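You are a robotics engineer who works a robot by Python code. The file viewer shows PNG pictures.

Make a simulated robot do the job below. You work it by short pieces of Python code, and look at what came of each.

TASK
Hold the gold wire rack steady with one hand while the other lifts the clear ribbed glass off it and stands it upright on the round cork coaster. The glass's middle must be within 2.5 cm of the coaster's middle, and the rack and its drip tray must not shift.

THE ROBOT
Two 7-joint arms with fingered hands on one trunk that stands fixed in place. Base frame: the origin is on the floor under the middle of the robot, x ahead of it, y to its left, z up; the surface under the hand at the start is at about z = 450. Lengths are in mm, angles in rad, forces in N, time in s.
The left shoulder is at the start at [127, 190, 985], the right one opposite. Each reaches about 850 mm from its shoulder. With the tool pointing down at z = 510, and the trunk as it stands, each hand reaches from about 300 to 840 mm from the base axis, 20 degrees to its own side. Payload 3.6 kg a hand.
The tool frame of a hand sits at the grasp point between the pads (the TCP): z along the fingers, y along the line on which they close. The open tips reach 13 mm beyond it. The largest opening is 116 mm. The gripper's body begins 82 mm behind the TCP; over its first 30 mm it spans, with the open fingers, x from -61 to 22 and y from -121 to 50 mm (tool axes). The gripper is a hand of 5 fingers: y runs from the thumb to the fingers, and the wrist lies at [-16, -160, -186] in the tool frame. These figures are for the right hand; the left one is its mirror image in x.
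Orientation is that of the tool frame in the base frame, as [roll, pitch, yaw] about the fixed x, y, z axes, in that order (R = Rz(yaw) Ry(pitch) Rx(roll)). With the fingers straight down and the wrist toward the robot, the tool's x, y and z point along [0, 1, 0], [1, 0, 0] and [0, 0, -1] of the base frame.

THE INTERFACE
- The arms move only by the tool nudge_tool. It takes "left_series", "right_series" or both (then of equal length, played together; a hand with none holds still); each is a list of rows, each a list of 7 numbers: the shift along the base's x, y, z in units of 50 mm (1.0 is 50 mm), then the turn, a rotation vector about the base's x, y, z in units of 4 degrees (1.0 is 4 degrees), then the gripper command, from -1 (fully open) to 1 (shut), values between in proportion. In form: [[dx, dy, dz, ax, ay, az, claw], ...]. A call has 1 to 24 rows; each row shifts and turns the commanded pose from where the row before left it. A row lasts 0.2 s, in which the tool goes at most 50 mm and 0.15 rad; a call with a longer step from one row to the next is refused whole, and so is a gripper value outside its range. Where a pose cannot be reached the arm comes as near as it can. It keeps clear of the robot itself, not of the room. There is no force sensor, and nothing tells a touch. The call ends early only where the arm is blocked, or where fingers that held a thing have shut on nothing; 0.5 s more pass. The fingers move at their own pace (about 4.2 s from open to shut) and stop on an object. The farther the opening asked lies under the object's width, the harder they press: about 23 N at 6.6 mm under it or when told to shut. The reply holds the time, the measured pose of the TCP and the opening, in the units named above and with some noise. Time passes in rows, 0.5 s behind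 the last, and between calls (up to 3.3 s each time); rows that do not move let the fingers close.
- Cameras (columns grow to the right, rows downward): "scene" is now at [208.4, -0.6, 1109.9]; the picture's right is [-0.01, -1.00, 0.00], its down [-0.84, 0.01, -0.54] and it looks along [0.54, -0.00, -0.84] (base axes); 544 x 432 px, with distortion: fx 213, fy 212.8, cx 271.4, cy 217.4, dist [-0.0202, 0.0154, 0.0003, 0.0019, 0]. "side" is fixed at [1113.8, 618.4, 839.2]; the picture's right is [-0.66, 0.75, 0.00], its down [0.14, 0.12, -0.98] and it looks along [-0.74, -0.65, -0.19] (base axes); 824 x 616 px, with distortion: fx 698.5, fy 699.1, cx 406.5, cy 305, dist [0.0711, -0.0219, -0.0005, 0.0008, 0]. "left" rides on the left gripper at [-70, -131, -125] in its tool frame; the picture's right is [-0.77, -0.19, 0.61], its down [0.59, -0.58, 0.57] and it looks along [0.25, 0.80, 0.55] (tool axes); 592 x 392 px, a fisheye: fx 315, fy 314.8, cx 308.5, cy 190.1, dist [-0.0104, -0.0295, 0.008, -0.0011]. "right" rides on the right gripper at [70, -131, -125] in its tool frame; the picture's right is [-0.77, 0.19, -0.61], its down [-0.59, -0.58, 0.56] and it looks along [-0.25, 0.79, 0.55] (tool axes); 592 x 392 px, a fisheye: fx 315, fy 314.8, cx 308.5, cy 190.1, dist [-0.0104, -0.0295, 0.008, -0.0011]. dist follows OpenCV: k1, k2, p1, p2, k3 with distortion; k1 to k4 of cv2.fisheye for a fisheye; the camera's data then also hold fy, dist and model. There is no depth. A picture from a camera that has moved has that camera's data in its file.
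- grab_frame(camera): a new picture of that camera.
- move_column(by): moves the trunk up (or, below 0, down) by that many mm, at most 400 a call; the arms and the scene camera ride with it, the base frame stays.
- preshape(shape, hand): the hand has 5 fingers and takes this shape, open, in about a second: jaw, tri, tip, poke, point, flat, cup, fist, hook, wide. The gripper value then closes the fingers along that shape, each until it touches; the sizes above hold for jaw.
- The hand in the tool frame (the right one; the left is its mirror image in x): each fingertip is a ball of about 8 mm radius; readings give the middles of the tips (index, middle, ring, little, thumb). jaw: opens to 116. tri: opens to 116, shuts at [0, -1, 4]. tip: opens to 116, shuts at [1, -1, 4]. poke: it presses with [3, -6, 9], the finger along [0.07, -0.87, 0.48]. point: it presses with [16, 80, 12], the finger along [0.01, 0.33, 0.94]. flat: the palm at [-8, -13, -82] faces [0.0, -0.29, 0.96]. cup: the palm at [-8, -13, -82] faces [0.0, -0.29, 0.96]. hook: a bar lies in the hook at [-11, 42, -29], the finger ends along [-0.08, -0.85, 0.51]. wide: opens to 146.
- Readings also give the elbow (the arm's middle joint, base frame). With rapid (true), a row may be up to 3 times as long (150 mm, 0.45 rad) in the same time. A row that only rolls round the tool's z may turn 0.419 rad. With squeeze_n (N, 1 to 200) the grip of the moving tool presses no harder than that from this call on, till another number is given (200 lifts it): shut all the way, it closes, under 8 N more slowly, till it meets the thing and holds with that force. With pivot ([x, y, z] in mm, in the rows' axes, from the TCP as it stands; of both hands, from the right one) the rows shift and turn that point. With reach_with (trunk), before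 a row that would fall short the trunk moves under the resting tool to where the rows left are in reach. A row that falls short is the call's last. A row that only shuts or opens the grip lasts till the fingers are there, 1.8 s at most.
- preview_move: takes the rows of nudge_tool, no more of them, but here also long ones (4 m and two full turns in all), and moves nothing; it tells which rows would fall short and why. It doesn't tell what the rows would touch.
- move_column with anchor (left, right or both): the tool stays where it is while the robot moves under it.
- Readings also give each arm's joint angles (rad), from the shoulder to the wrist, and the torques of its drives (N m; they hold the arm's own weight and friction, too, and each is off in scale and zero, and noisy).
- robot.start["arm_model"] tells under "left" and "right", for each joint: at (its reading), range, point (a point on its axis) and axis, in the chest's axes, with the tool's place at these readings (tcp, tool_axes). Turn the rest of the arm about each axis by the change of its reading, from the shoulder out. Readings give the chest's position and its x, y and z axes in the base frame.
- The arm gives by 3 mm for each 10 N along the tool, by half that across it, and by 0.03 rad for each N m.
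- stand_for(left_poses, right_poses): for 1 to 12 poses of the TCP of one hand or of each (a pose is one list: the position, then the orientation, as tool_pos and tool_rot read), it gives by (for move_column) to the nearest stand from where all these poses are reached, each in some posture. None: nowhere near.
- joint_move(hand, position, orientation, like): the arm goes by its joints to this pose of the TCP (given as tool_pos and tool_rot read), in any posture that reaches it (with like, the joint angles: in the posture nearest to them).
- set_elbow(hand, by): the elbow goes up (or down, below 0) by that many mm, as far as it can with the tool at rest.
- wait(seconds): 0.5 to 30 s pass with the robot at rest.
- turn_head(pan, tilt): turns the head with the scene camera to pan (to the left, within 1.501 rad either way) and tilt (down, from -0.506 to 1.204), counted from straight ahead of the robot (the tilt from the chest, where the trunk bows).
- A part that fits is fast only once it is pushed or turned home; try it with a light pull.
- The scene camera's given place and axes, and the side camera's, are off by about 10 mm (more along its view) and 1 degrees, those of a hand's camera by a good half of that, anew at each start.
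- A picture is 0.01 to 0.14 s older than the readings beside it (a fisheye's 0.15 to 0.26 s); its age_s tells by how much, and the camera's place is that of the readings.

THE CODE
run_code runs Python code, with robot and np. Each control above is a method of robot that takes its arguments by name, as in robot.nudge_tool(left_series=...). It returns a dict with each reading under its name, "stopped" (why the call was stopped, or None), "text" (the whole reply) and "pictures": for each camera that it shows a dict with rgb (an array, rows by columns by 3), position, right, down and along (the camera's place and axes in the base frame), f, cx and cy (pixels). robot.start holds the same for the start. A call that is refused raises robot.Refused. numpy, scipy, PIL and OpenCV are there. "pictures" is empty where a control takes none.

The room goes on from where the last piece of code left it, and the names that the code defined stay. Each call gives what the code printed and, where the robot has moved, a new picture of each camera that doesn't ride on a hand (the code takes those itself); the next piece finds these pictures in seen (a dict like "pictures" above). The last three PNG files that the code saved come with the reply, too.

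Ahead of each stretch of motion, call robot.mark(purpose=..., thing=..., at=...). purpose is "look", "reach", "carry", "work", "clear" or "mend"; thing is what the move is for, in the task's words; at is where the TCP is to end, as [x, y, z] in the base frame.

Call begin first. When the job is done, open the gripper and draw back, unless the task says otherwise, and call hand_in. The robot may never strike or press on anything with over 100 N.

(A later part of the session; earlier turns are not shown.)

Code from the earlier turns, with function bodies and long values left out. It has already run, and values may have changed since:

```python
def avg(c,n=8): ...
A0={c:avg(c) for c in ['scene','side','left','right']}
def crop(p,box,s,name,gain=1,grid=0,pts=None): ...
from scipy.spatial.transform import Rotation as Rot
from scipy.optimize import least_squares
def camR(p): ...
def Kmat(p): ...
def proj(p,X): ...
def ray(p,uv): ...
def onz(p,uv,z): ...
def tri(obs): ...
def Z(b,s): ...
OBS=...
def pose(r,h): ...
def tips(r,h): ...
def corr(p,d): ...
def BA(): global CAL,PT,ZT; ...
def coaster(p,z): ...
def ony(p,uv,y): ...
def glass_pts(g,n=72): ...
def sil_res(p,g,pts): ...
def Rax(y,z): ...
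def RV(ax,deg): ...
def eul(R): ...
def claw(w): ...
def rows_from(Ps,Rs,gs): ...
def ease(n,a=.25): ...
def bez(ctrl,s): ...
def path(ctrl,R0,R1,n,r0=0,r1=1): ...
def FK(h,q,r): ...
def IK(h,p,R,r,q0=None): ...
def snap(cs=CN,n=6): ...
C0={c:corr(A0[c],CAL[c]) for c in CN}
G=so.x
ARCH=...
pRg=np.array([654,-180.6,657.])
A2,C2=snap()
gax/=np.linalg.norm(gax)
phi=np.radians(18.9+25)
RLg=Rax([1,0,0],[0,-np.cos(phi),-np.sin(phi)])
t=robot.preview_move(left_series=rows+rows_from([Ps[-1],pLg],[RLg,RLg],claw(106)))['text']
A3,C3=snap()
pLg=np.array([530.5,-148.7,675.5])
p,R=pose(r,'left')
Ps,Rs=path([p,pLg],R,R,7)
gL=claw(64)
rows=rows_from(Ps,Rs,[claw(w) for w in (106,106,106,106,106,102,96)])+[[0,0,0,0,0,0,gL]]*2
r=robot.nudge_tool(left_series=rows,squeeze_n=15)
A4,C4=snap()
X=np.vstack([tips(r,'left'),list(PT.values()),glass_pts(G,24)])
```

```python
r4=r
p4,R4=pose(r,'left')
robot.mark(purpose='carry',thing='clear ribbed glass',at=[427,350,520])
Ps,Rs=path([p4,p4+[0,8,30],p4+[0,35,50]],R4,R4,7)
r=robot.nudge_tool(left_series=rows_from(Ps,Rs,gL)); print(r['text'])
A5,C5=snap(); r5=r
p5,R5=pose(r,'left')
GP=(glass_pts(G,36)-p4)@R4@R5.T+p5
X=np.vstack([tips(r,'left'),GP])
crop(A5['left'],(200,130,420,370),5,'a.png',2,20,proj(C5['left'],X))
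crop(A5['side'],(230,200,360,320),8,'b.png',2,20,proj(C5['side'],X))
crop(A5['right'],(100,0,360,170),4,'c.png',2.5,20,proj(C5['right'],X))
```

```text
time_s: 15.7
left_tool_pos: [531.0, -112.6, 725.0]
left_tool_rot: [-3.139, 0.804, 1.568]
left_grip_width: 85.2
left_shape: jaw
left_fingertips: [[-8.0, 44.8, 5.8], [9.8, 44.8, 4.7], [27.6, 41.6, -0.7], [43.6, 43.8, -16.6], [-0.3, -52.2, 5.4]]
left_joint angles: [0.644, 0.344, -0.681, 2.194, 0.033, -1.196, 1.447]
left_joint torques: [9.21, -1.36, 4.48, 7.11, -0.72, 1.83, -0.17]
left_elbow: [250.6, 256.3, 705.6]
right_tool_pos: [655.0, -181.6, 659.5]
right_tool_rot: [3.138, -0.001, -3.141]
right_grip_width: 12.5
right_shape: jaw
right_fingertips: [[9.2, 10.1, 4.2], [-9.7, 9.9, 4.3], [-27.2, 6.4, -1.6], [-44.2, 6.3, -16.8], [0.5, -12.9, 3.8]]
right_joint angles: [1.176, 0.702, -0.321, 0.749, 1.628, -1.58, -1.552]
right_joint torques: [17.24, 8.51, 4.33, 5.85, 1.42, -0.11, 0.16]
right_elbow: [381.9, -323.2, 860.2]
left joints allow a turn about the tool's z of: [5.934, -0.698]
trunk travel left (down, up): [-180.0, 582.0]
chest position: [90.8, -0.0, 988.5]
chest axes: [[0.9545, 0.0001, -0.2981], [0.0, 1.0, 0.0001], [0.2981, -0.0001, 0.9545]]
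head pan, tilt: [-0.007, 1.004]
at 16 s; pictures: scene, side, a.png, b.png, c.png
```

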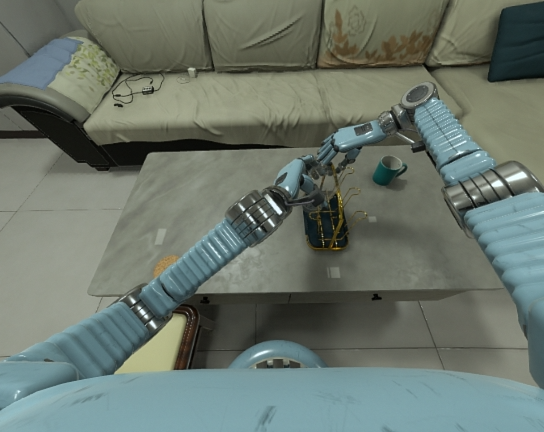

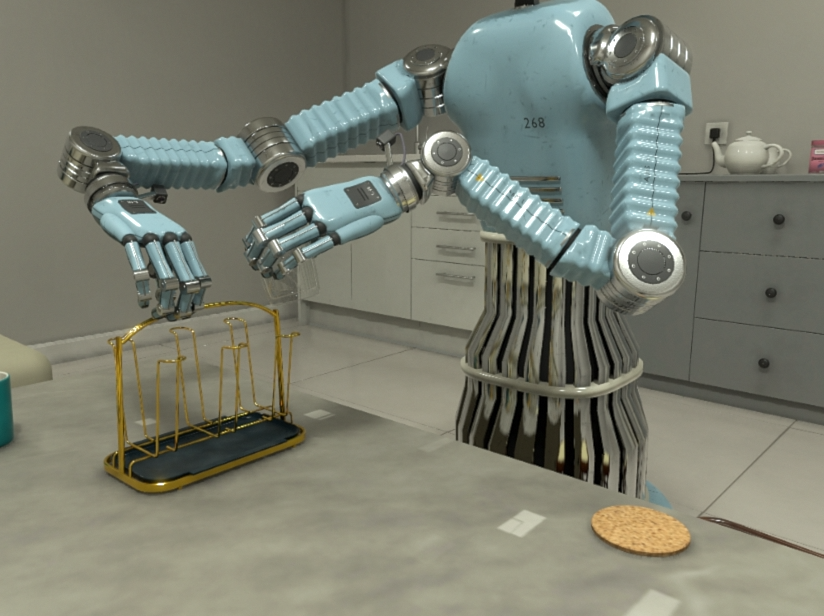

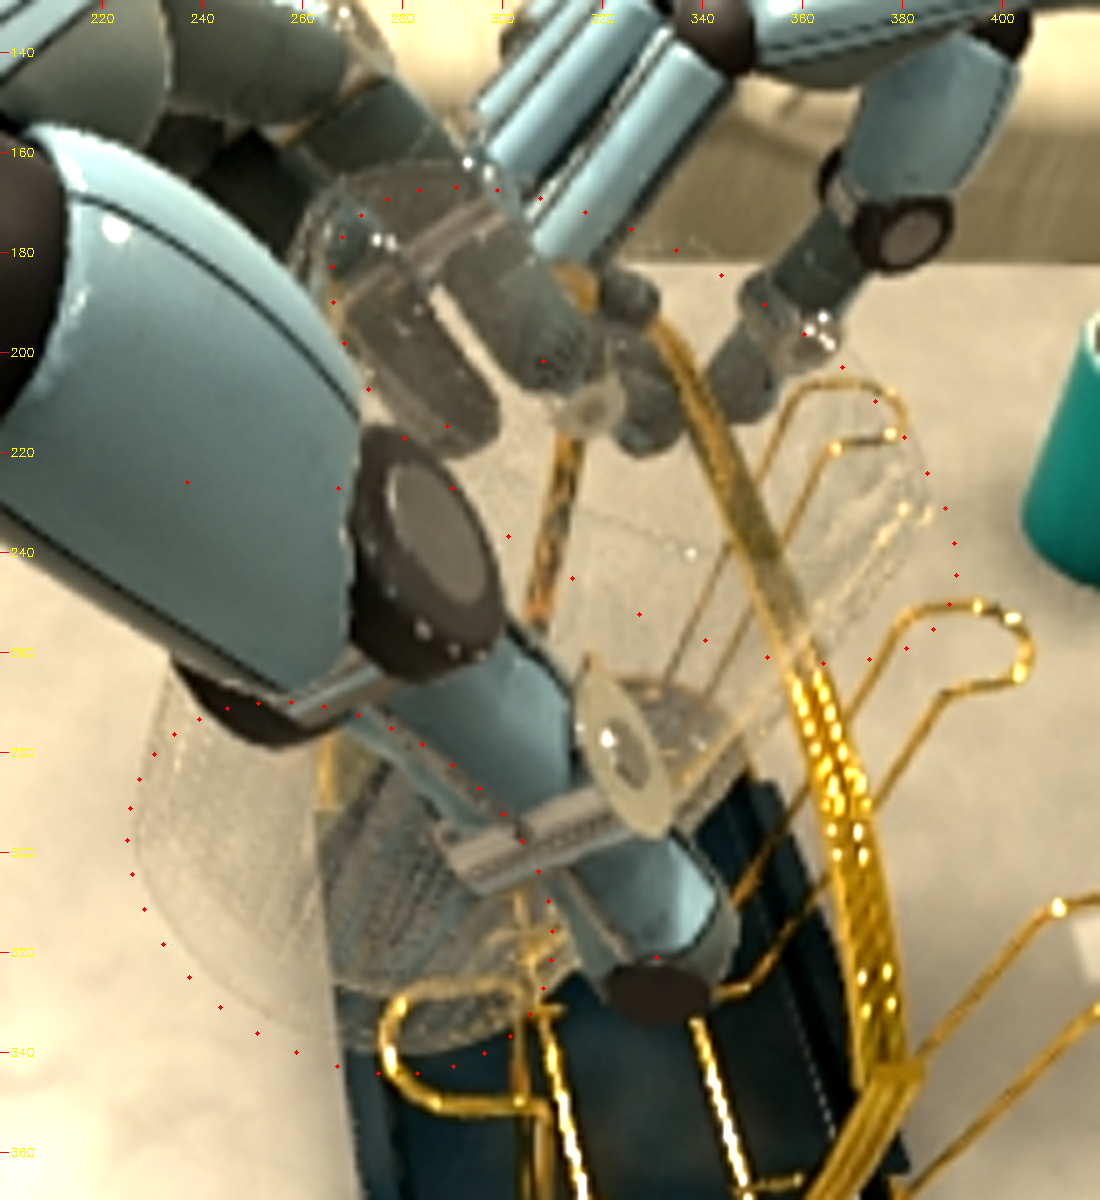

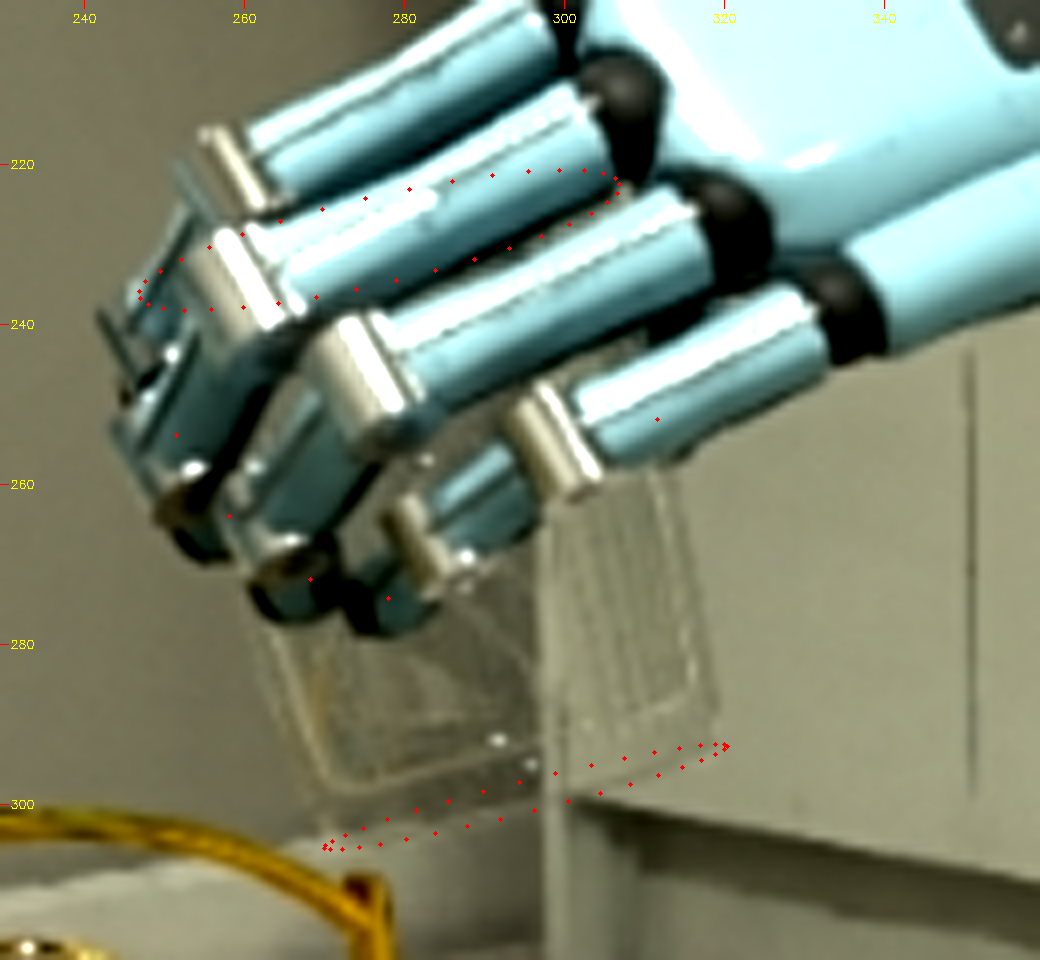

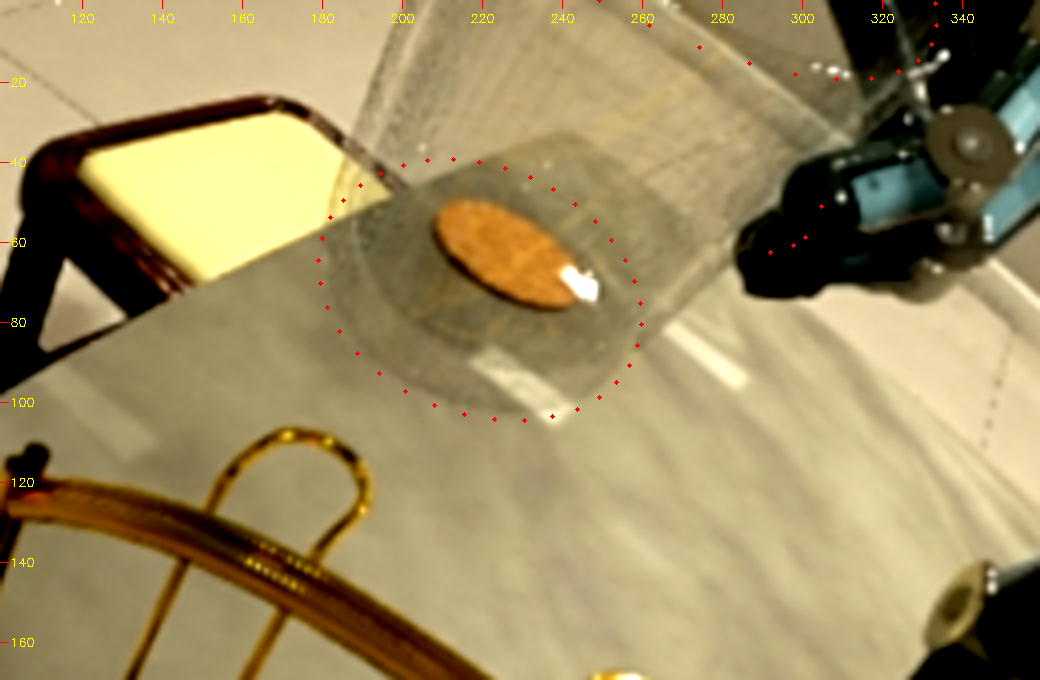

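```python
la=Z((200,130),5); sb=Z((230,200),8); rc=Z((100,0),4)
SIL5=[(C5['left'],[la(*q) for q in [(165,670),(135,800),(140,870),(200,965),(340,1045),(400,1053),(500,1030),(570,975),(720,805),(860,640),(932,520),(925,470),(820,310),(690,240),(450,160),(340,178),(293,235)]]),
(C5['side'],[sb(*q) for q in [(245,655),(280,750),(315,835),(672,490),(700,620),(722,725),(420,838)]]),
(C5['right'],[rc(*q) for q in [(393,5),(350,130),(322,250),(335,310),(400,378),(500,412),(600,392),(680,312),(735,255)]])]
so=least_squares(lambda g:np.concatenate([sil_res(p,g,q) for p,q in SIL5]),np.r_[G[:3]+p5-p4,G[3:]],loss='soft_l1')
G5=so.x; print(G5,so.fun.round(1))
ax5=np.array([G5[3],G5[4],1]); ax5/=np.linalg.norm(ax5)
b_t=R5.T@(G5[:3]-p5); a_t=R5.T@ax5; print(b_t,a_t)
def align(a,b=np.array([0,0,1.])):
    c=np.cross(a,b); return Rot.from_rotvec(c/np.linalg.norm(c)*np.arccos(a@b)).as_matrix()
CO=np.array([427,349.7,454.2])
for yaw in (30,40,50):
    RLp=RV([0,0,1],yaw)@align(ax5)@R5; pLp=CO-RLp@b_t; print(yaw,pLp,IK('left',pLp,RLp,r))
    Ps,Rs=path([p5,p5+[0,200,20],pLp+[0,0,200],pLp+[0,0,22]],R5,RLp,22,0,.88)
    rows=rows_from(Ps,Rs,gL); print(np.abs(rows).max(0))
    print(robot.preview_move(left_series=rows+[[0,0,-.44,0,0,0,gL]])['text'])
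```

```text
[531.144 -93.852 666.752   0.027  -0.282  34.301  40.569  96.135] [ 1.6  0.6 -0.1 -1.  -1.3 -1.4 -1.5  0.3  0.5 -0.1 -1.8 -1.6  1.7 -0.8  0.9  0.9 -0.2  1.8  1.   0.8 -0.8  0.   0.6  3.6  5.   3.4  0.2  0.9  0.9
 -0.2 -1.2 -1.6 -1.8]
[54.955  0.161 26.913] [-0.881  0.026 -0.472]
30 [426.611 346.89  515.326] (array([-0.285,  0.685, -0.072,  1.56 ,  0.183,  0.366,  1.603]), np.float64(0.012758439479283247), [[-18.0, 387.0, 772.0], [200.0, 415.0, 585.0]])
[0.189 0.678 0.541 0.257 0.096 0.512 0.103]
every row is in reach
left fingertips at the last pose, as now bent (base frame): [[468.0, 362.0, 522.0], [464.0, 370.0, 507.0], [455.0, 380.0, 493.0], [445.0, 399.0, 486.0], [383.0, 316.0, 512.0]]
40 [427.105 346.866 515.326] (array([-0.322,  0.469,  0.05 ,  1.656,  0.149,  0.221,  1.516]), np.float64(0.011467569967741098), [[-44.0, 333.0, 747.0], [193.0, 375.0, 585.0]])
[0.189 0.678 0.541 0.25  0.119 0.682 0.103]
every row is in reach
left fingertips at the last pose, as now bent (base frame): [[466.0, 369.0, 522.0], [460.0, 376.0, 507.0], [449.0, 384.0, 493.0], [436.0, 402.0, 486.0], [389.0, 309.0, 512.0]]
50 [427.595 346.927 515.326] (array([-0.322,  0.225,  0.163,  1.731,  0.08 ,  0.108,  1.433]), np.float64(0.010718254236353447), [[-53.0, 265.0, 724.0], [192.0, 334.0, 585.0]])
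[0.188 0.678 0.541 0.242 0.142 0.853 0.103]
every row is in reach
left fingertips at the last pose, as now bent (base frame): [[461.0, 375.0, 522.0], [454.0, 381.0, 507.0], [443.0, 388.0, 493.0], [427.0, 402.0, 486.0], [397.0, 303.0, 512.0]]
at 16 s; pictures: scene, side
```

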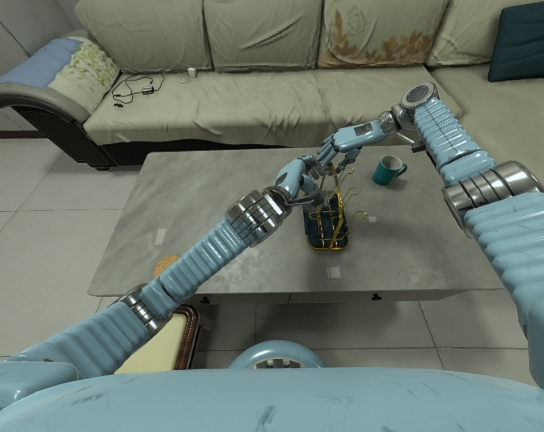

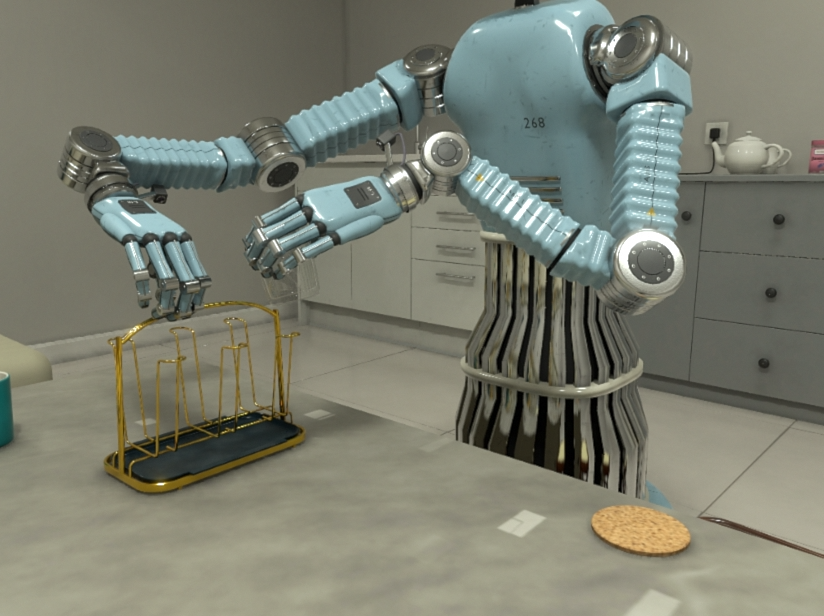

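```python
ax5=np.array([0.035,-0.305,1]); ax5/=np.linalg.norm(ax5)
RLp=RV([0,0,1],35)@align(ax5)@R5; pLp=CO-RLp@b_t
robot.mark(purpose='carry',thing='clear ribbed glass',at=pLp.tolist())
Ps,Rs=path([p5,p5+[0,200,20],pLp+[0,0,180],pLp+[0,0,20]],R5,RLp,23,0,.88)
r=robot.nudge_tool(left_series=rows_from(Ps,Rs,gL)); print(r['text'])
A6,C6=snap(); r6=r
p6,R6=pose(r,'left')
GP=(glass_pts(G5,36)-p5)@R5@R6.T+p6
t=np.linspace(0,2*np.pi,24,endpoint=False); COP=CO+50*np.stack([np.cos(t),np.sin(t),0*t],1)
X=np.vstack([tips(r,'left'),GP,COP])
crop(A6['left'],(170,130,420,392),4,'a.png',2,20,proj(C6['left'],X))
crop(A6['side'],(570,400,720,565),7,'b.png',2,10,proj(C6['side'],X))
crop(A6['scene'],(115,225,200,300),12,'c.png',2,10,proj(C6['scene'],X))
```

```text
time_s: 20.6
left_tool_pos: [425.6, 346.5, 535.6]
left_tool_rot: [3.066, 1.099, 2.119]
left_grip_width: 81.0
left_shape: jaw
left_fingertips: [[-8.2, 45.1, 4.5], [9.8, 44.8, 4.7], [27.6, 41.6, -0.7], [43.6, 43.8, -16.6], [0.2, -51.7, 3.8]]
left_joint angles: [-0.346, 0.571, 0.035, 1.688, 0.101, 0.264, 1.639]
left_joint torques: [-2.36, 6.02, 5.44, 6.6, 0.27, 1.87, -0.19]
left_elbow: [-42.6, 359.4, 764.7]
right_tool_pos: [655.0, -181.4, 659.6]
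right_tool_rot: [3.139, -0.001, -3.141]
right_grip_width: 12.5
right_shape: jaw
right_fingertips: [[9.1, 8.4, 4.1], [-9.7, 9.9, 4.3], [-27.2, 6.4, -1.6], [-44.2, 6.3, -16.8], [0.5, -12.9, 3.8]]
right_joint angles: [1.175, 0.703, -0.321, 0.757, 1.628, -1.581, -1.545]
right_joint torques: [16.84, 8.24, 4.65, 6.33, 1.63, -0.15, 0.22]
right_elbow: [381.2, -325.1, 857.6]
left joints allow a turn about the tool's z of: [1.047, -2.967]
trunk travel left (down, up): [-180.0, 582.0]
chest position: [90.0, -0.6, 987.7]
chest axes: [[0.954, -0.0001, -0.2997], [0.0, 1.0, -0.0002], [0.2997, 0.0002, 0.954]]
head pan, tilt: [-0.007, 1.004]
at 21 s; pictures: scene, side, a.png, b.png, c.png
```

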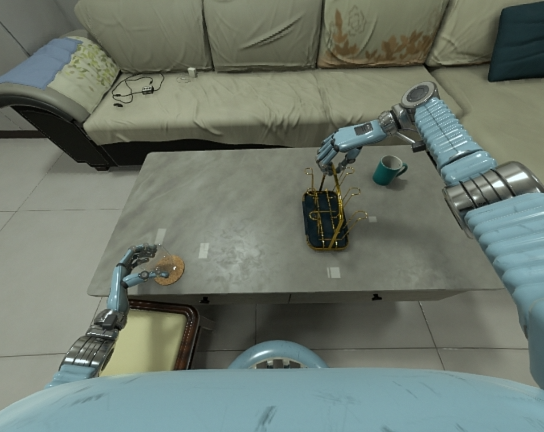

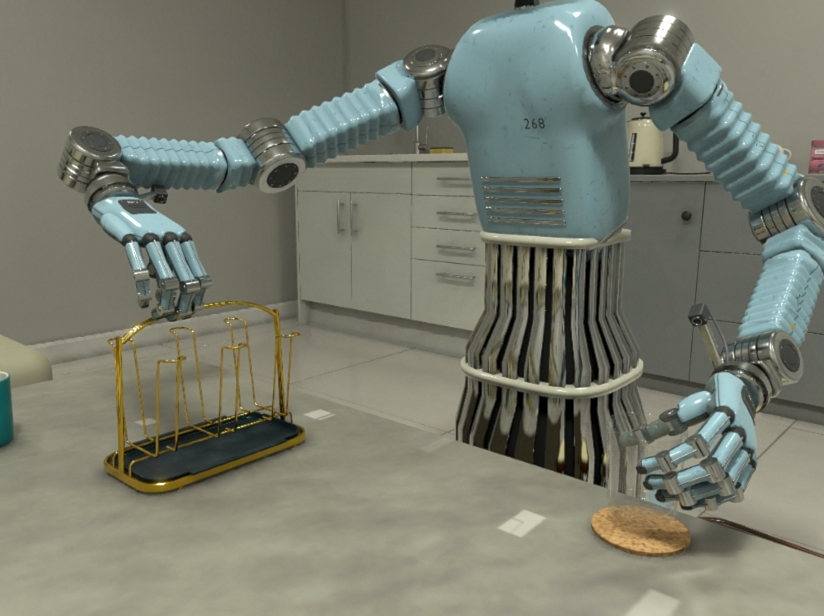

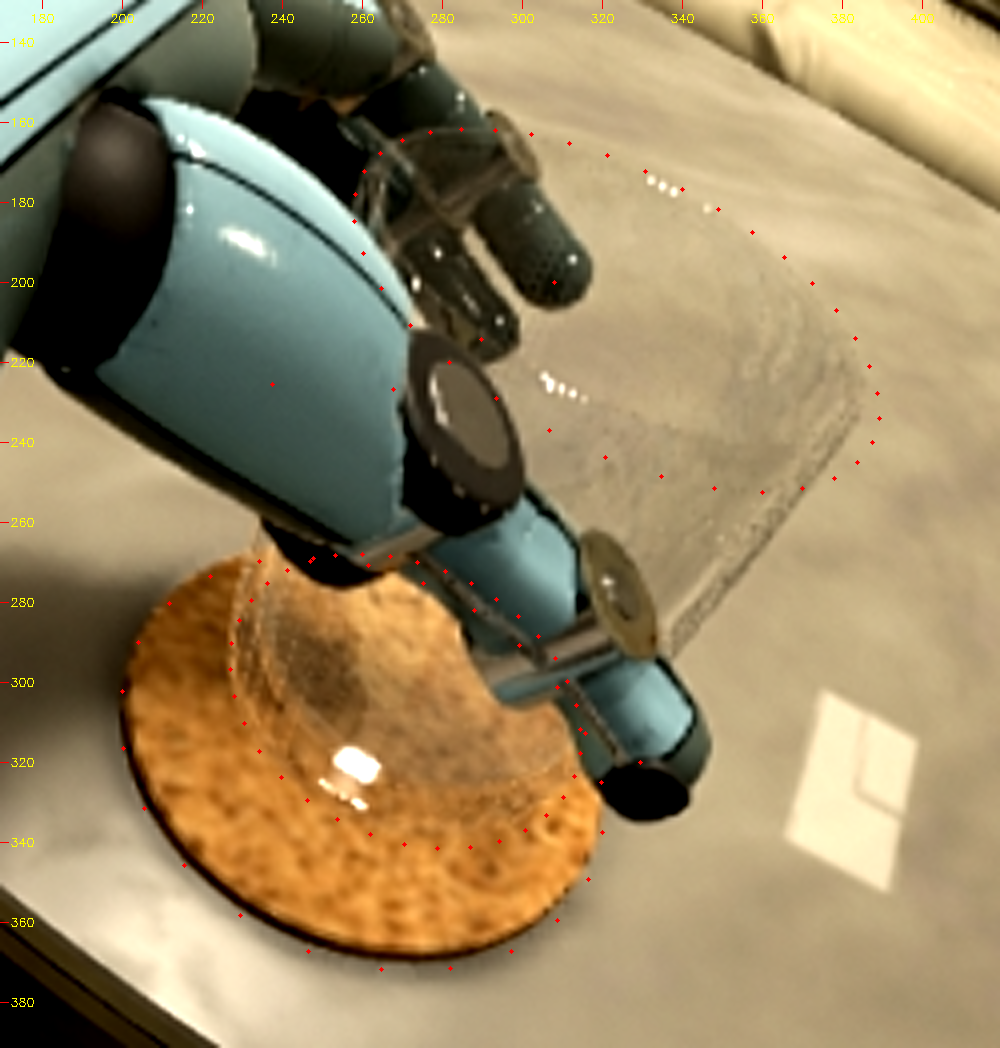

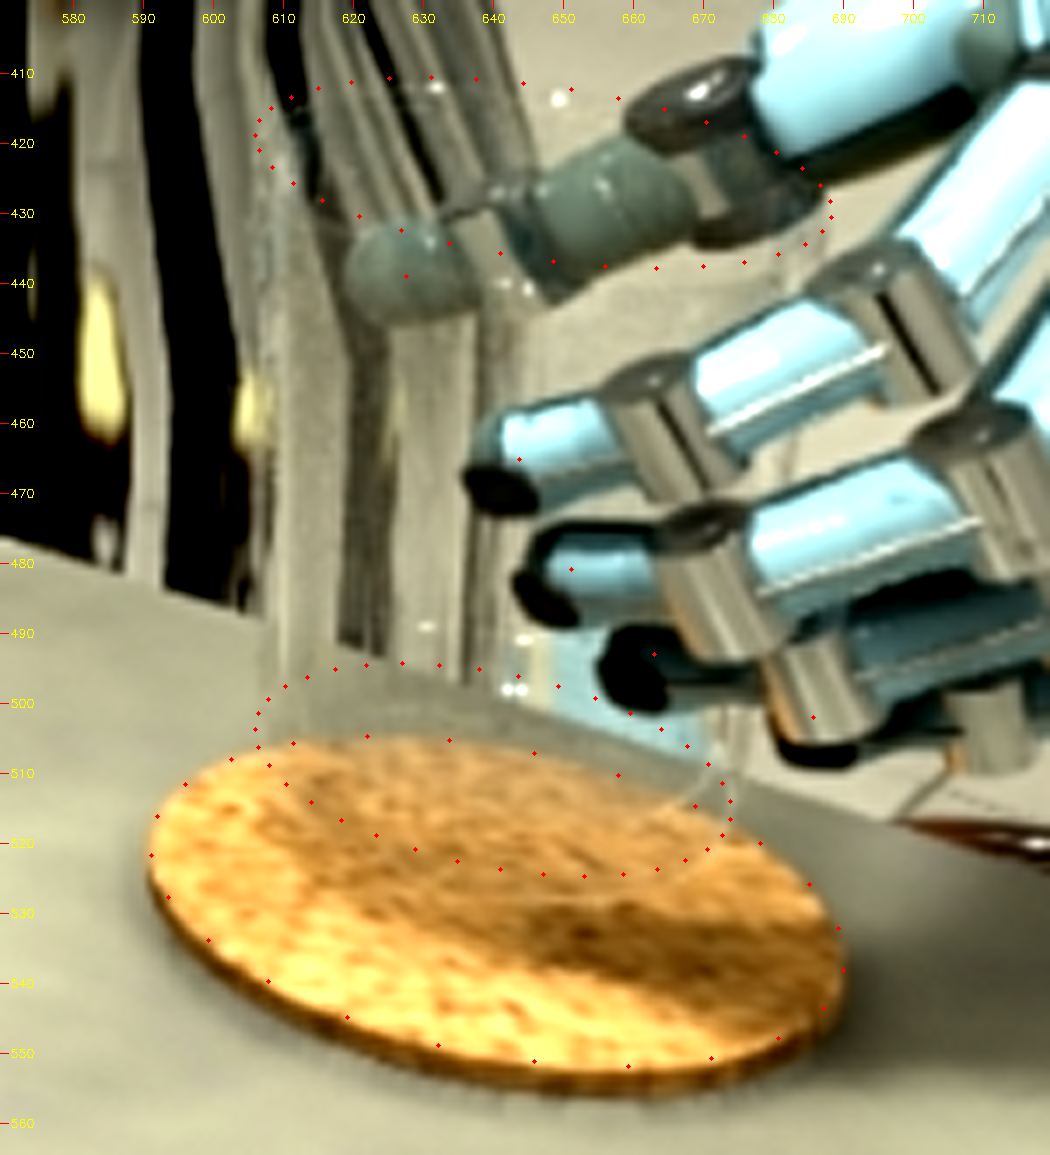

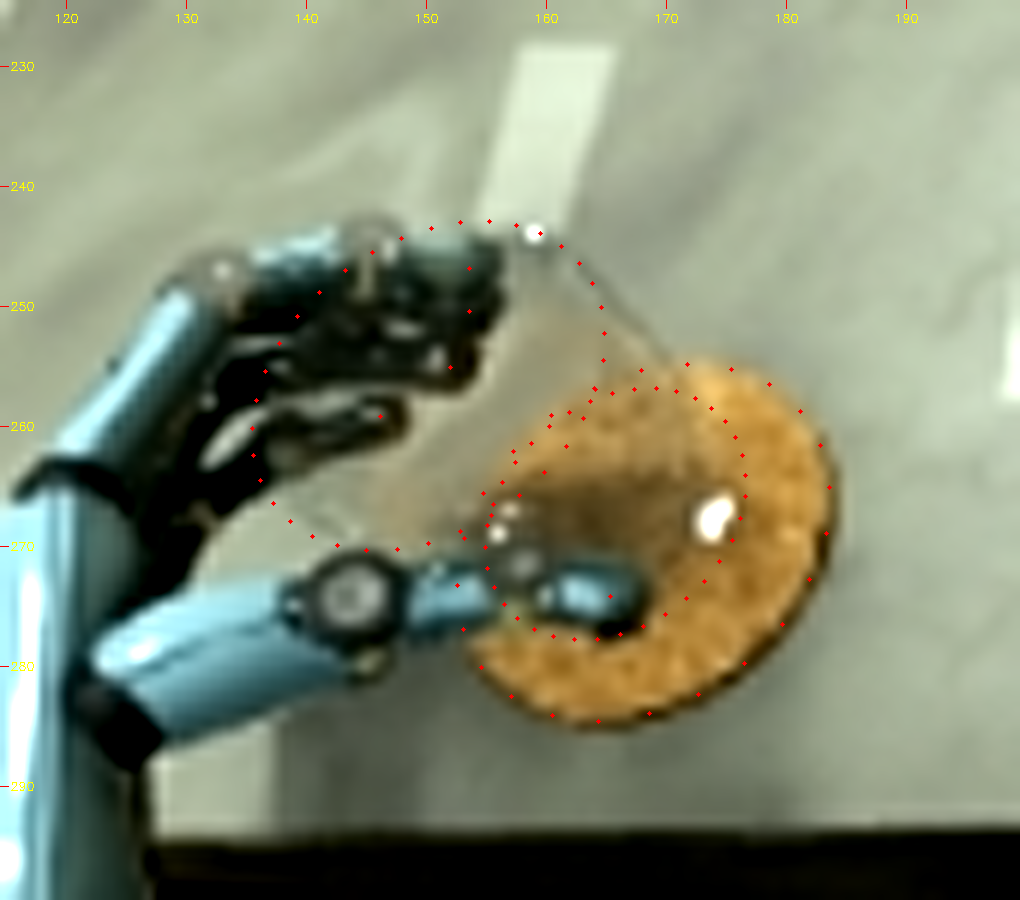

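```python
A6,C6=snap(n=16)
d=dict(A6['side']); ra_=(A6['side']['f32']+10)/(A0['side']['f32']+10); d['f32']=np.clip(128+(ra_-np.median(ra_))*350,0,255)
crop(d,(585,400,715,565),7,'a.png',1,10)
crop(A6['side'],(590,480,700,560),10,'b.png',2.5,10)
crop(A6['right'],(200,25,270,90),14,'c.png',3,10,proj(C6['right'],GP[::2]))
```

```text
at 21 s; pictures: a.png, b.png, c.png
```

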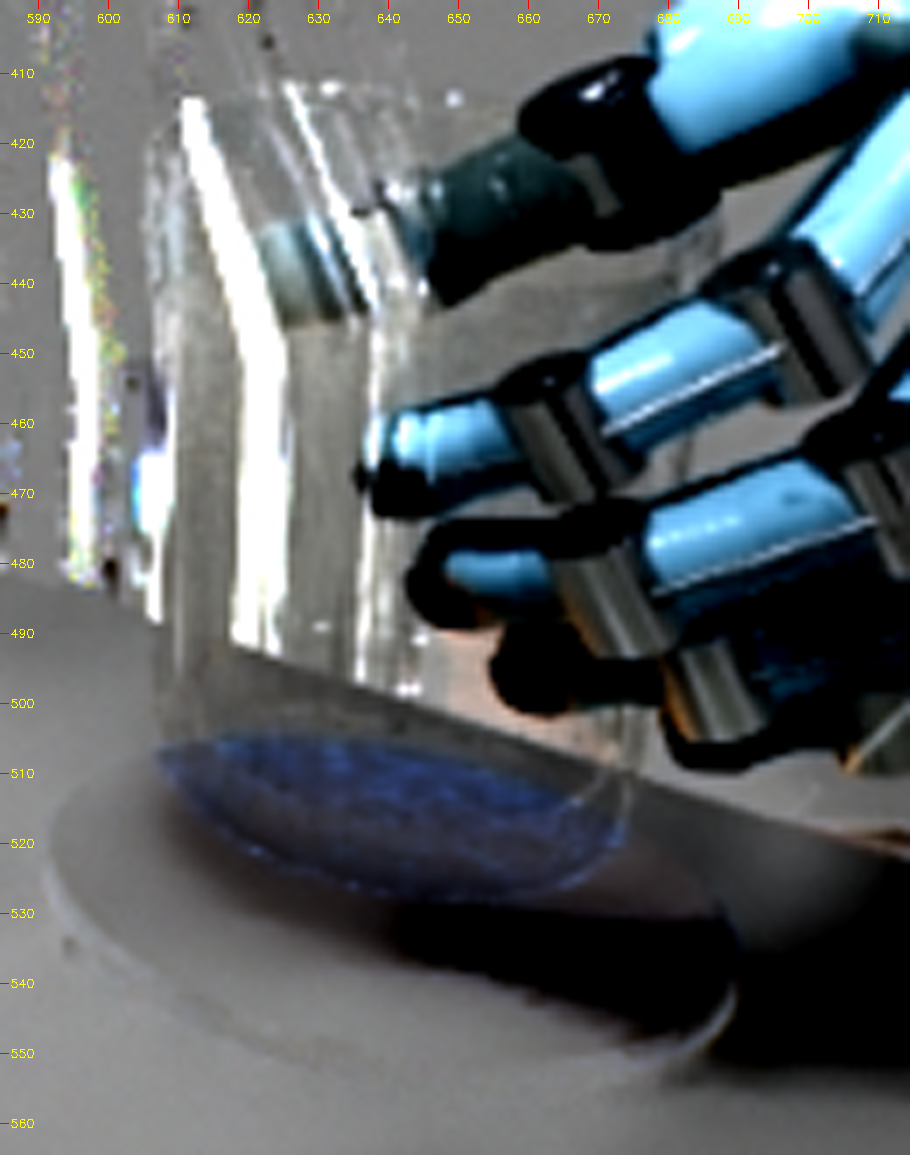

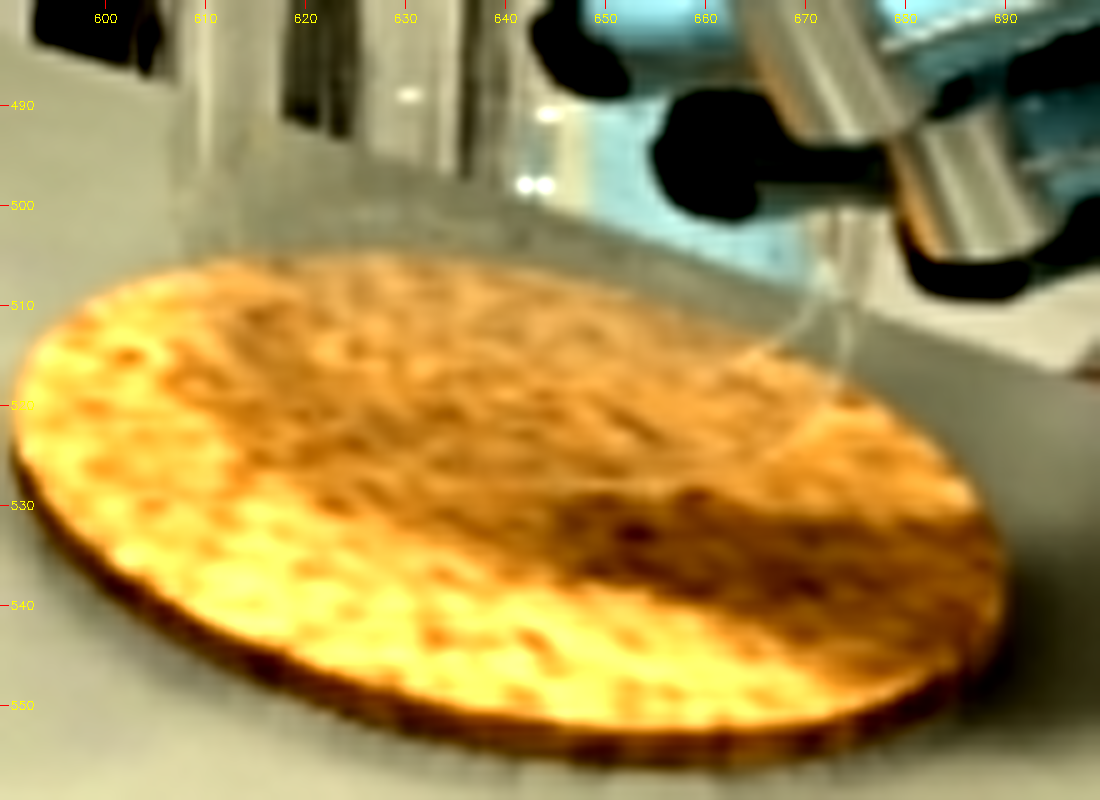

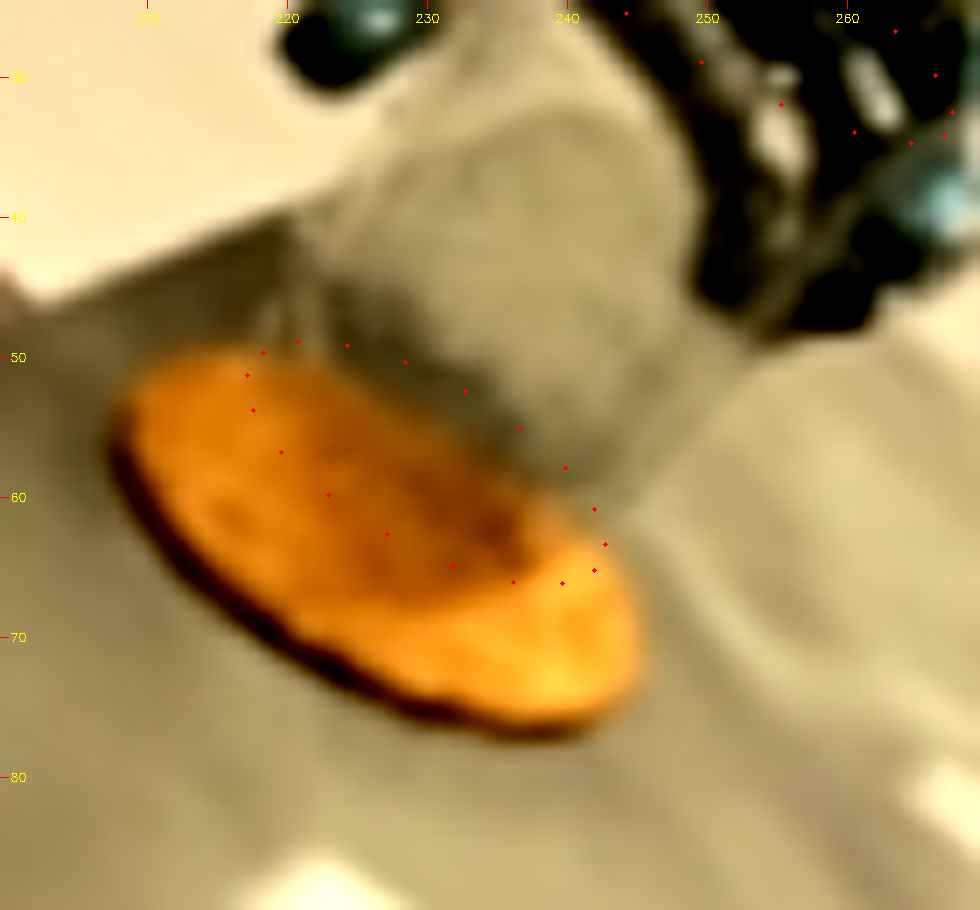

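```python
sa=Z((585,400),7); la=Z((170,130),4); sc=Z((115,225),12)
SIL6=[(C6['side'],[sa(*q) for q in [(146,150),(146,230),(153,660),(157,760),(200,820),(260,858),(350,890),(450,903),(540,892),(600,860),(630,820),(643,730),(722,225),(330,82),(450,88),(190,97)]]),
(C6['left'],[la(*q) for q in [(232,640),(240,700),(270,765),(400,838),(470,840),(550,810),(690,635),(800,495),(868,390),(820,290),(710,200),(470,128),(385,150)]]),
(C6['scene'],[sc(*q) for q in [(600,280),(670,360)]])]
b6=p6+R6@b_t; a6=R6@a_t; print(b6,a6)
for wl in (.2,.6):
    so=least_squares(lambda g:np.concatenate([np.array(sil_res(p,g,q))*w for (p,q),w in zip(SIL6,(1,wl,1.5))]),np.r_[b6,a6[:2],G[5:]],loss='soft_l1')
    G6=so.x; print(G6,so.fun.round(1))
# coaster and tape in left cam
for k,q in {'A_fl':(826,688),'A_fr':(920,741),'A_nr':(890,893),'A_nl':(784,836)}.items():
    print(k,PT[k],tri([(C6['left'],la(*q)),(C0['side'],OBS[k]['side'])]))
```

```text
[426.908 348.567 474.458] [-0.019  0.013  1.   ]
[427.452 349.268 472.012   0.026   0.019  33.847  40.237  98.641] [ 0.   0.2  0.1 -0.1 -0.   0.2  0.4  0.3 -0.3 -1.1  0.5  0.3  0.1 -0.4 -0.1  0.7 -0.  -0.3  0.  -0.1 -0.2  0.2  0.  -0.2 -0.3  0.   0.2 -0.2 -0.1
 -0.7 -0.3]
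[427.564 349.119 472.4     0.033   0.024  33.965  39.999  98.257] [ 0.2  0.3 -0.1 -0.3 -0.   0.3  0.4  0.3 -0.2 -0.9  0.5  0.4  0.3 -0.3 -0.   0.9  0.1 -0.7  0.4 -0.1 -0.4  0.5  0.3 -0.1 -0.5  0.1  0.6 -0.5 -0.3
 -0.7 -0.4]
A_fl [523.618 262.257 448.668] (array([525.485, 263.387, 450.15 ]), [array([ 0., -0.]), array([0., 0.])])
A_fr [524.039 231.21  448.665] (array([526.019, 232.869, 450.141]), [array([ 0.3, -0. ]), array([0.2, 0.2])])
A_nr [467.154 230.813 448.594] (array([469.844, 232.507, 450.041]), [array([ 0.1, -0. ]), array([0.1, 0.1])])
A_nl [467.162 259.927 448.58 ] (array([470.099, 261.964, 450.052]), [array([0.4, 0. ]), array([0.3, 0.2])])
at 21 s; pictures: none, as the robot has not moved
```

```python
a6=np.array([.029,.021,1]); a6/=np.linalg.norm(a6)
b_t=R6.T@(np.array([427.5,349.2,472.2])-p6)
RLp=align(a6)@R6; pLp=np.array([427.8,350,453.0])-RLp@b_t; print(pLp)
robot.mark(purpose='carry',thing='clear ribbed glass',at=pLp.tolist())
Ps,Rs=path([p6,pLp],R6,RLp,6,0,.65)
r=robot.nudge_tool(left_series=rows_from(Ps,Rs,gL)); print(r['text'])
A7,C7=snap(['side','left'],12); r7=r
GP=glass_pts(np.r_[427.5,349.8,454,0,0,G6[5:]],36)
def diffpic(A):
    d=dict(A['side']); q=(A['side']['f32']+10)/(A0['side']['f32']+10); d['f32']=np.clip(128+(q-np.median(q))*350,0,255); return d
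crop(diffpic(A7),(585,400,715,565),7,'a.png',1,10,proj(C7['side'],GP))
crop(A7['left'],(170,130,420,392),4,'b.png',2,20)
```

```text
[424.064 345.971 516.248]
time_s: 21.9
left_tool_pos: [423.4, 346.0, 520.7]
left_tool_rot: [2.98, 1.095, 2.045]
left_grip_width: 81.0
left_shape: jaw
left_fingertips: [[-8.2, 45.1, 4.5], [9.8, 44.8, 4.7], [27.4, 41.9, -1.5], [43.6, 43.8, -16.6], [-1.7, -52.4, 5.2]]
left_joint angles: [-0.311, 0.527, 0.03, 1.597, 0.082, 0.347, 1.597]
left_joint torques: [-2.77, 5.61, 3.24, 3.37, -0.03, 0.11, -0.42]
left_elbow: [-39.7, 347.6, 749.8]
right_tool_pos: [654.7, -181.5, 659.8]
right_tool_rot: [3.139, -0.001, -3.141]
right_grip_width: 12.5
right_shape: jaw
right_fingertips: [[9.1, 8.4, 4.1], [-9.7, 9.9, 4.3], [-27.1, 6.6, -1.3], [-44.2, 6.3, -16.8], [0.7, -12.7, 4.4]]
right_joint angles: [1.176, 0.703, -0.321, 0.756, 1.628, -1.581, -1.546]
right_joint torques: [16.49, 8.16, 4.43, 5.79, 1.65, -0.3, 0.19]
right_elbow: [382.2, -322.2, 859.0]
left joints allow a turn about the tool's z of: [0.873, -2.967]
trunk travel left (down, up): [-180.0, 582.0]
chest position: [89.7, 0.3, 987.9]
chest axes: [[0.9543, 0.0004, -0.2988], [-0.0003, 1.0, 0.0003], [0.2988, -0.0002, 0.9543]]
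head pan, tilt: [-0.007, 1.004]
at 22 s; pictures: scene, side, a.png, b.png
```

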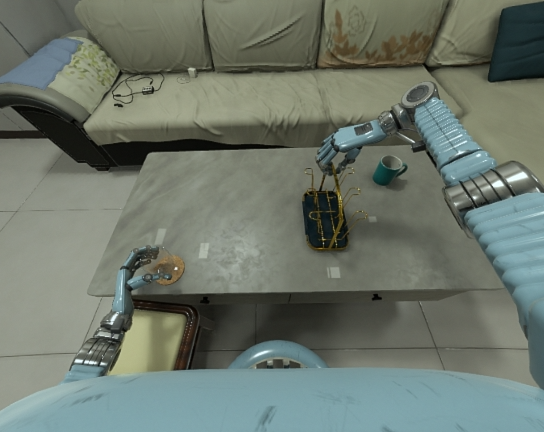

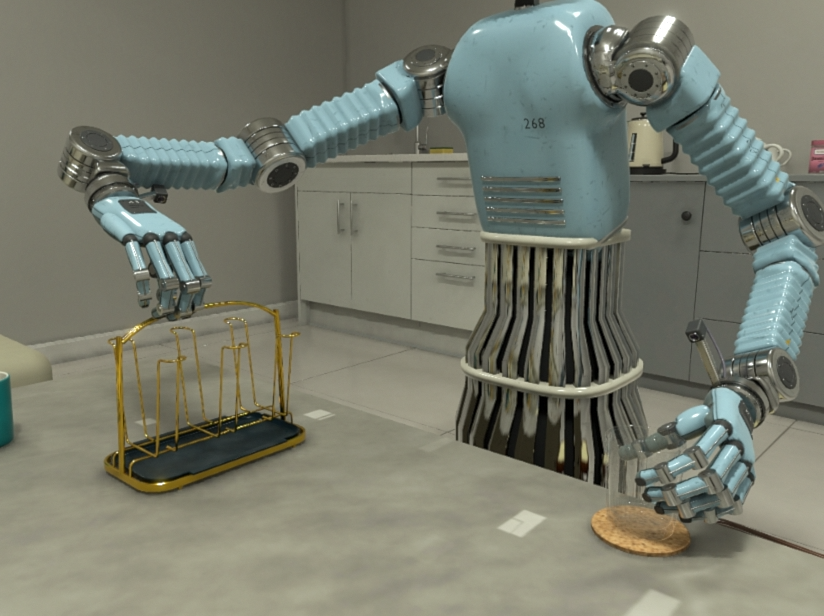

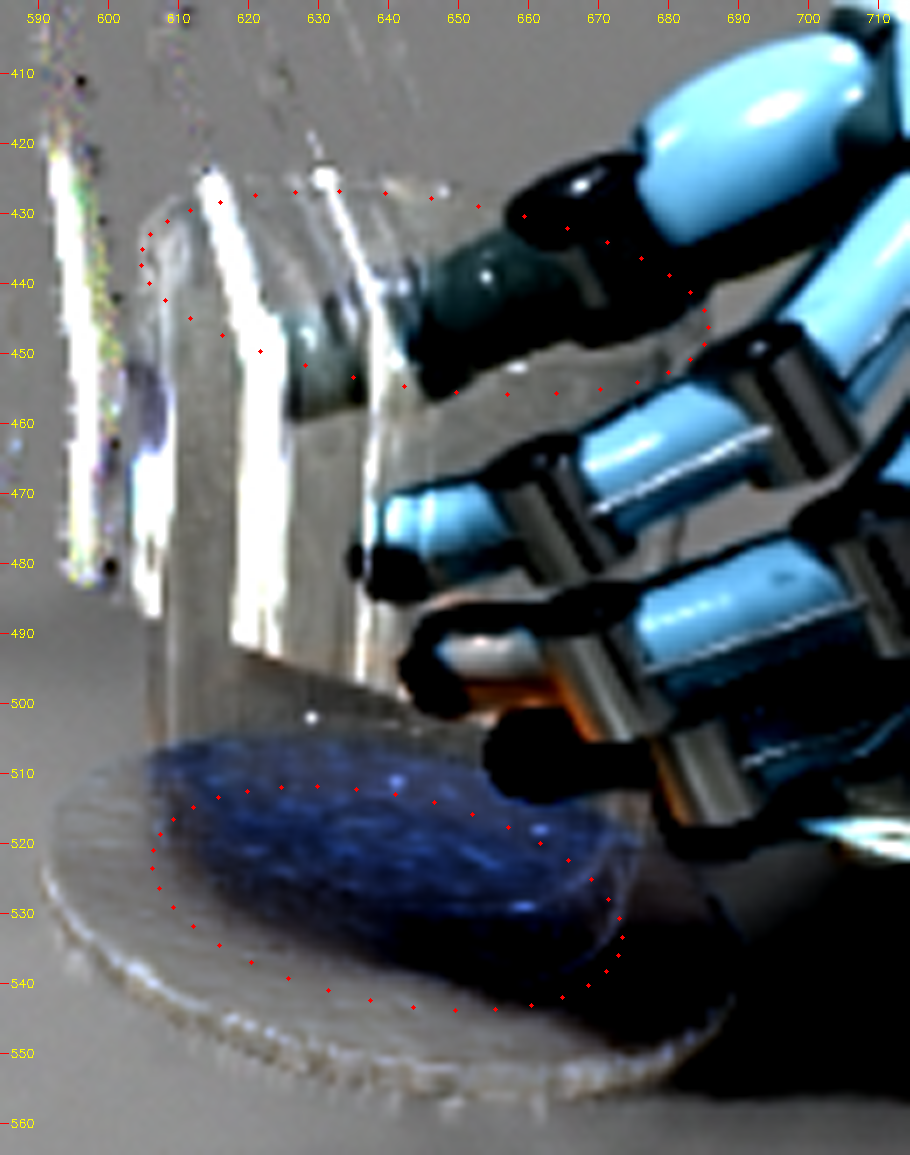

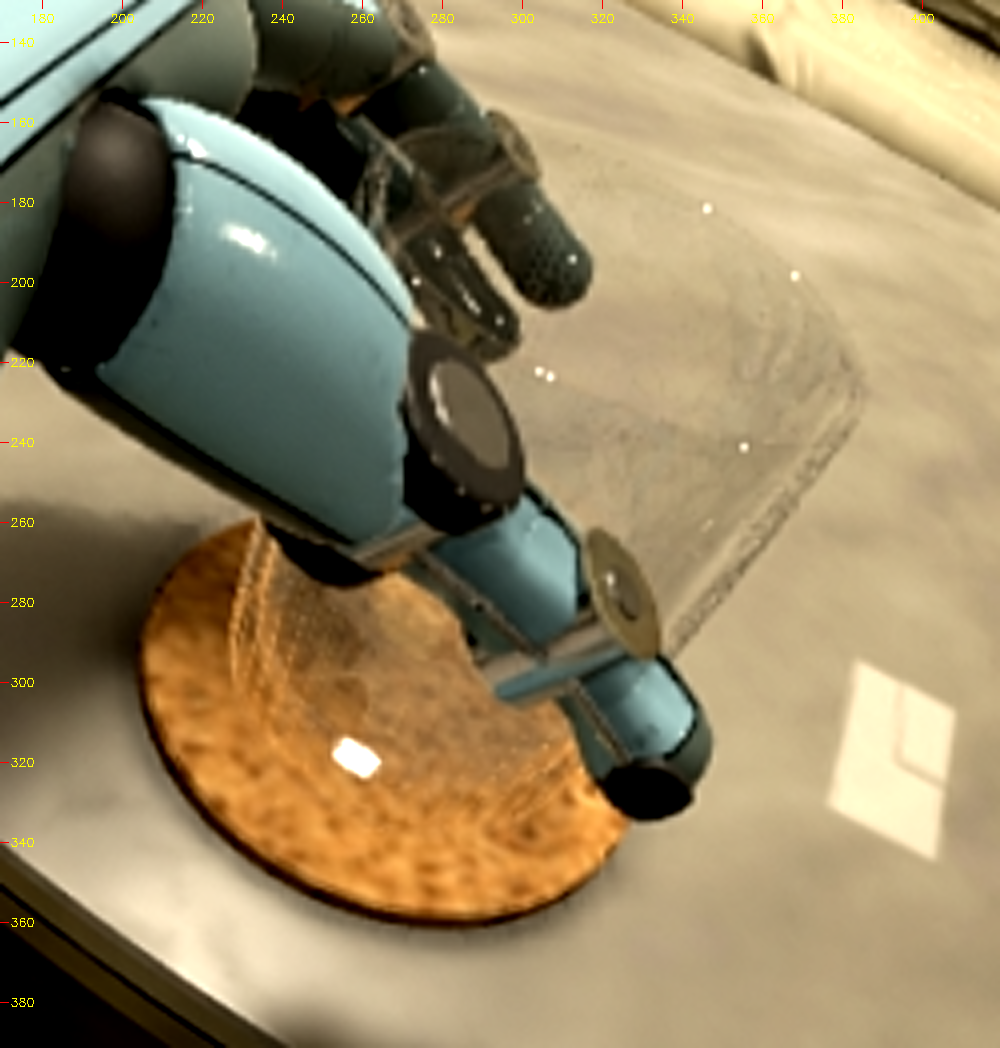

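```python
p7,R7=pose(r,'left')
end=p7-R7[:,2]*110+[0,0,100]
robot.mark(purpose='clear',thing='clear ribbed glass',at=end.tolist())
Ps,Rs=path([p7,p7-R7[:,2]*95+[0,0,15],end],R7,R7,10)
rows=[[0,0,0,0,0,0,-1]]+rows_from(Ps,Rs,-1)
t=robot.preview_move(left_series=rows)['text']; print(t); assert t.startswith('every row')
r=robot.nudge_tool(left_series=rows); print(r['text'])
A8,C8=snap(['side','left'],12)
crop(diffpic(A8),(585,400,715,565),7,'a.png',1,10,proj(C8['side'],GP))
crop(A8['left'],(0,0,592,392),2,'b.png',1.5,20)
```

```text
every row is in reach
left fingertips at the last pose, as now bent (base frame): [[404.0, 444.0, 675.0], [400.0, 452.0, 659.0], [391.0, 460.0, 646.0], [380.0, 479.0, 638.0], [324.0, 390.0, 661.0]]
time_s: 25.7
left_tool_pos: [363.1, 425.3, 666.0]
left_tool_rot: [2.996, 1.092, 2.058]
left_grip_width: 116.0
left_shape: jaw
left_fingertips: [[-9.0, 66.5, 4.7], [10.6, 65.8, 4.4], [28.1, 65.9, -0.2], [43.4, 67.0, -19.3], [-0.5, -65.9, 5.1]]
left_joint angles: [-0.733, 0.784, 0.325, 1.948, 0.199, 0.328, 1.829]
left_joint torques: [-5.0, 5.72, 6.69, 4.02, 0.35, 1.36, -0.25]
left_elbow: [-105.4, 403.1, 881.9]
right_tool_pos: [654.6, -181.4, 659.5]
right_tool_rot: [3.139, -0.003, -3.141]
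right_grip_width: 12.5
right_shape: jaw
right_fingertips: [[9.1, 8.4, 4.1], [-9.7, 9.9, 4.3], [-27.1, 7.0, 0.3], [-44.2, 6.3, -16.8], [-1.2, -11.7, 2.8]]
right_joint angles: [1.176, 0.702, -0.321, 0.754, 1.628, -1.581, -1.546]
right_joint torques: [17.14, 8.45, 4.75, 6.75, 1.65, 0.12, 0.16]
right_elbow: [381.3, -322.9, 860.0]
left joints allow a turn about the tool's z of: [1.571, -2.443]
trunk travel left (down, up): [-180.0, 582.0]
chest position: [89.9, 0.7, 988.3]
chest axes: [[0.9544, 0.0, -0.2986], [0.0, 1.0, -0.0001], [0.2986, 0.0001, 0.9544]]
head pan, tilt: [-0.007, 1.004]
at 26 s; pictures: scene, side, a.png, b.png
```

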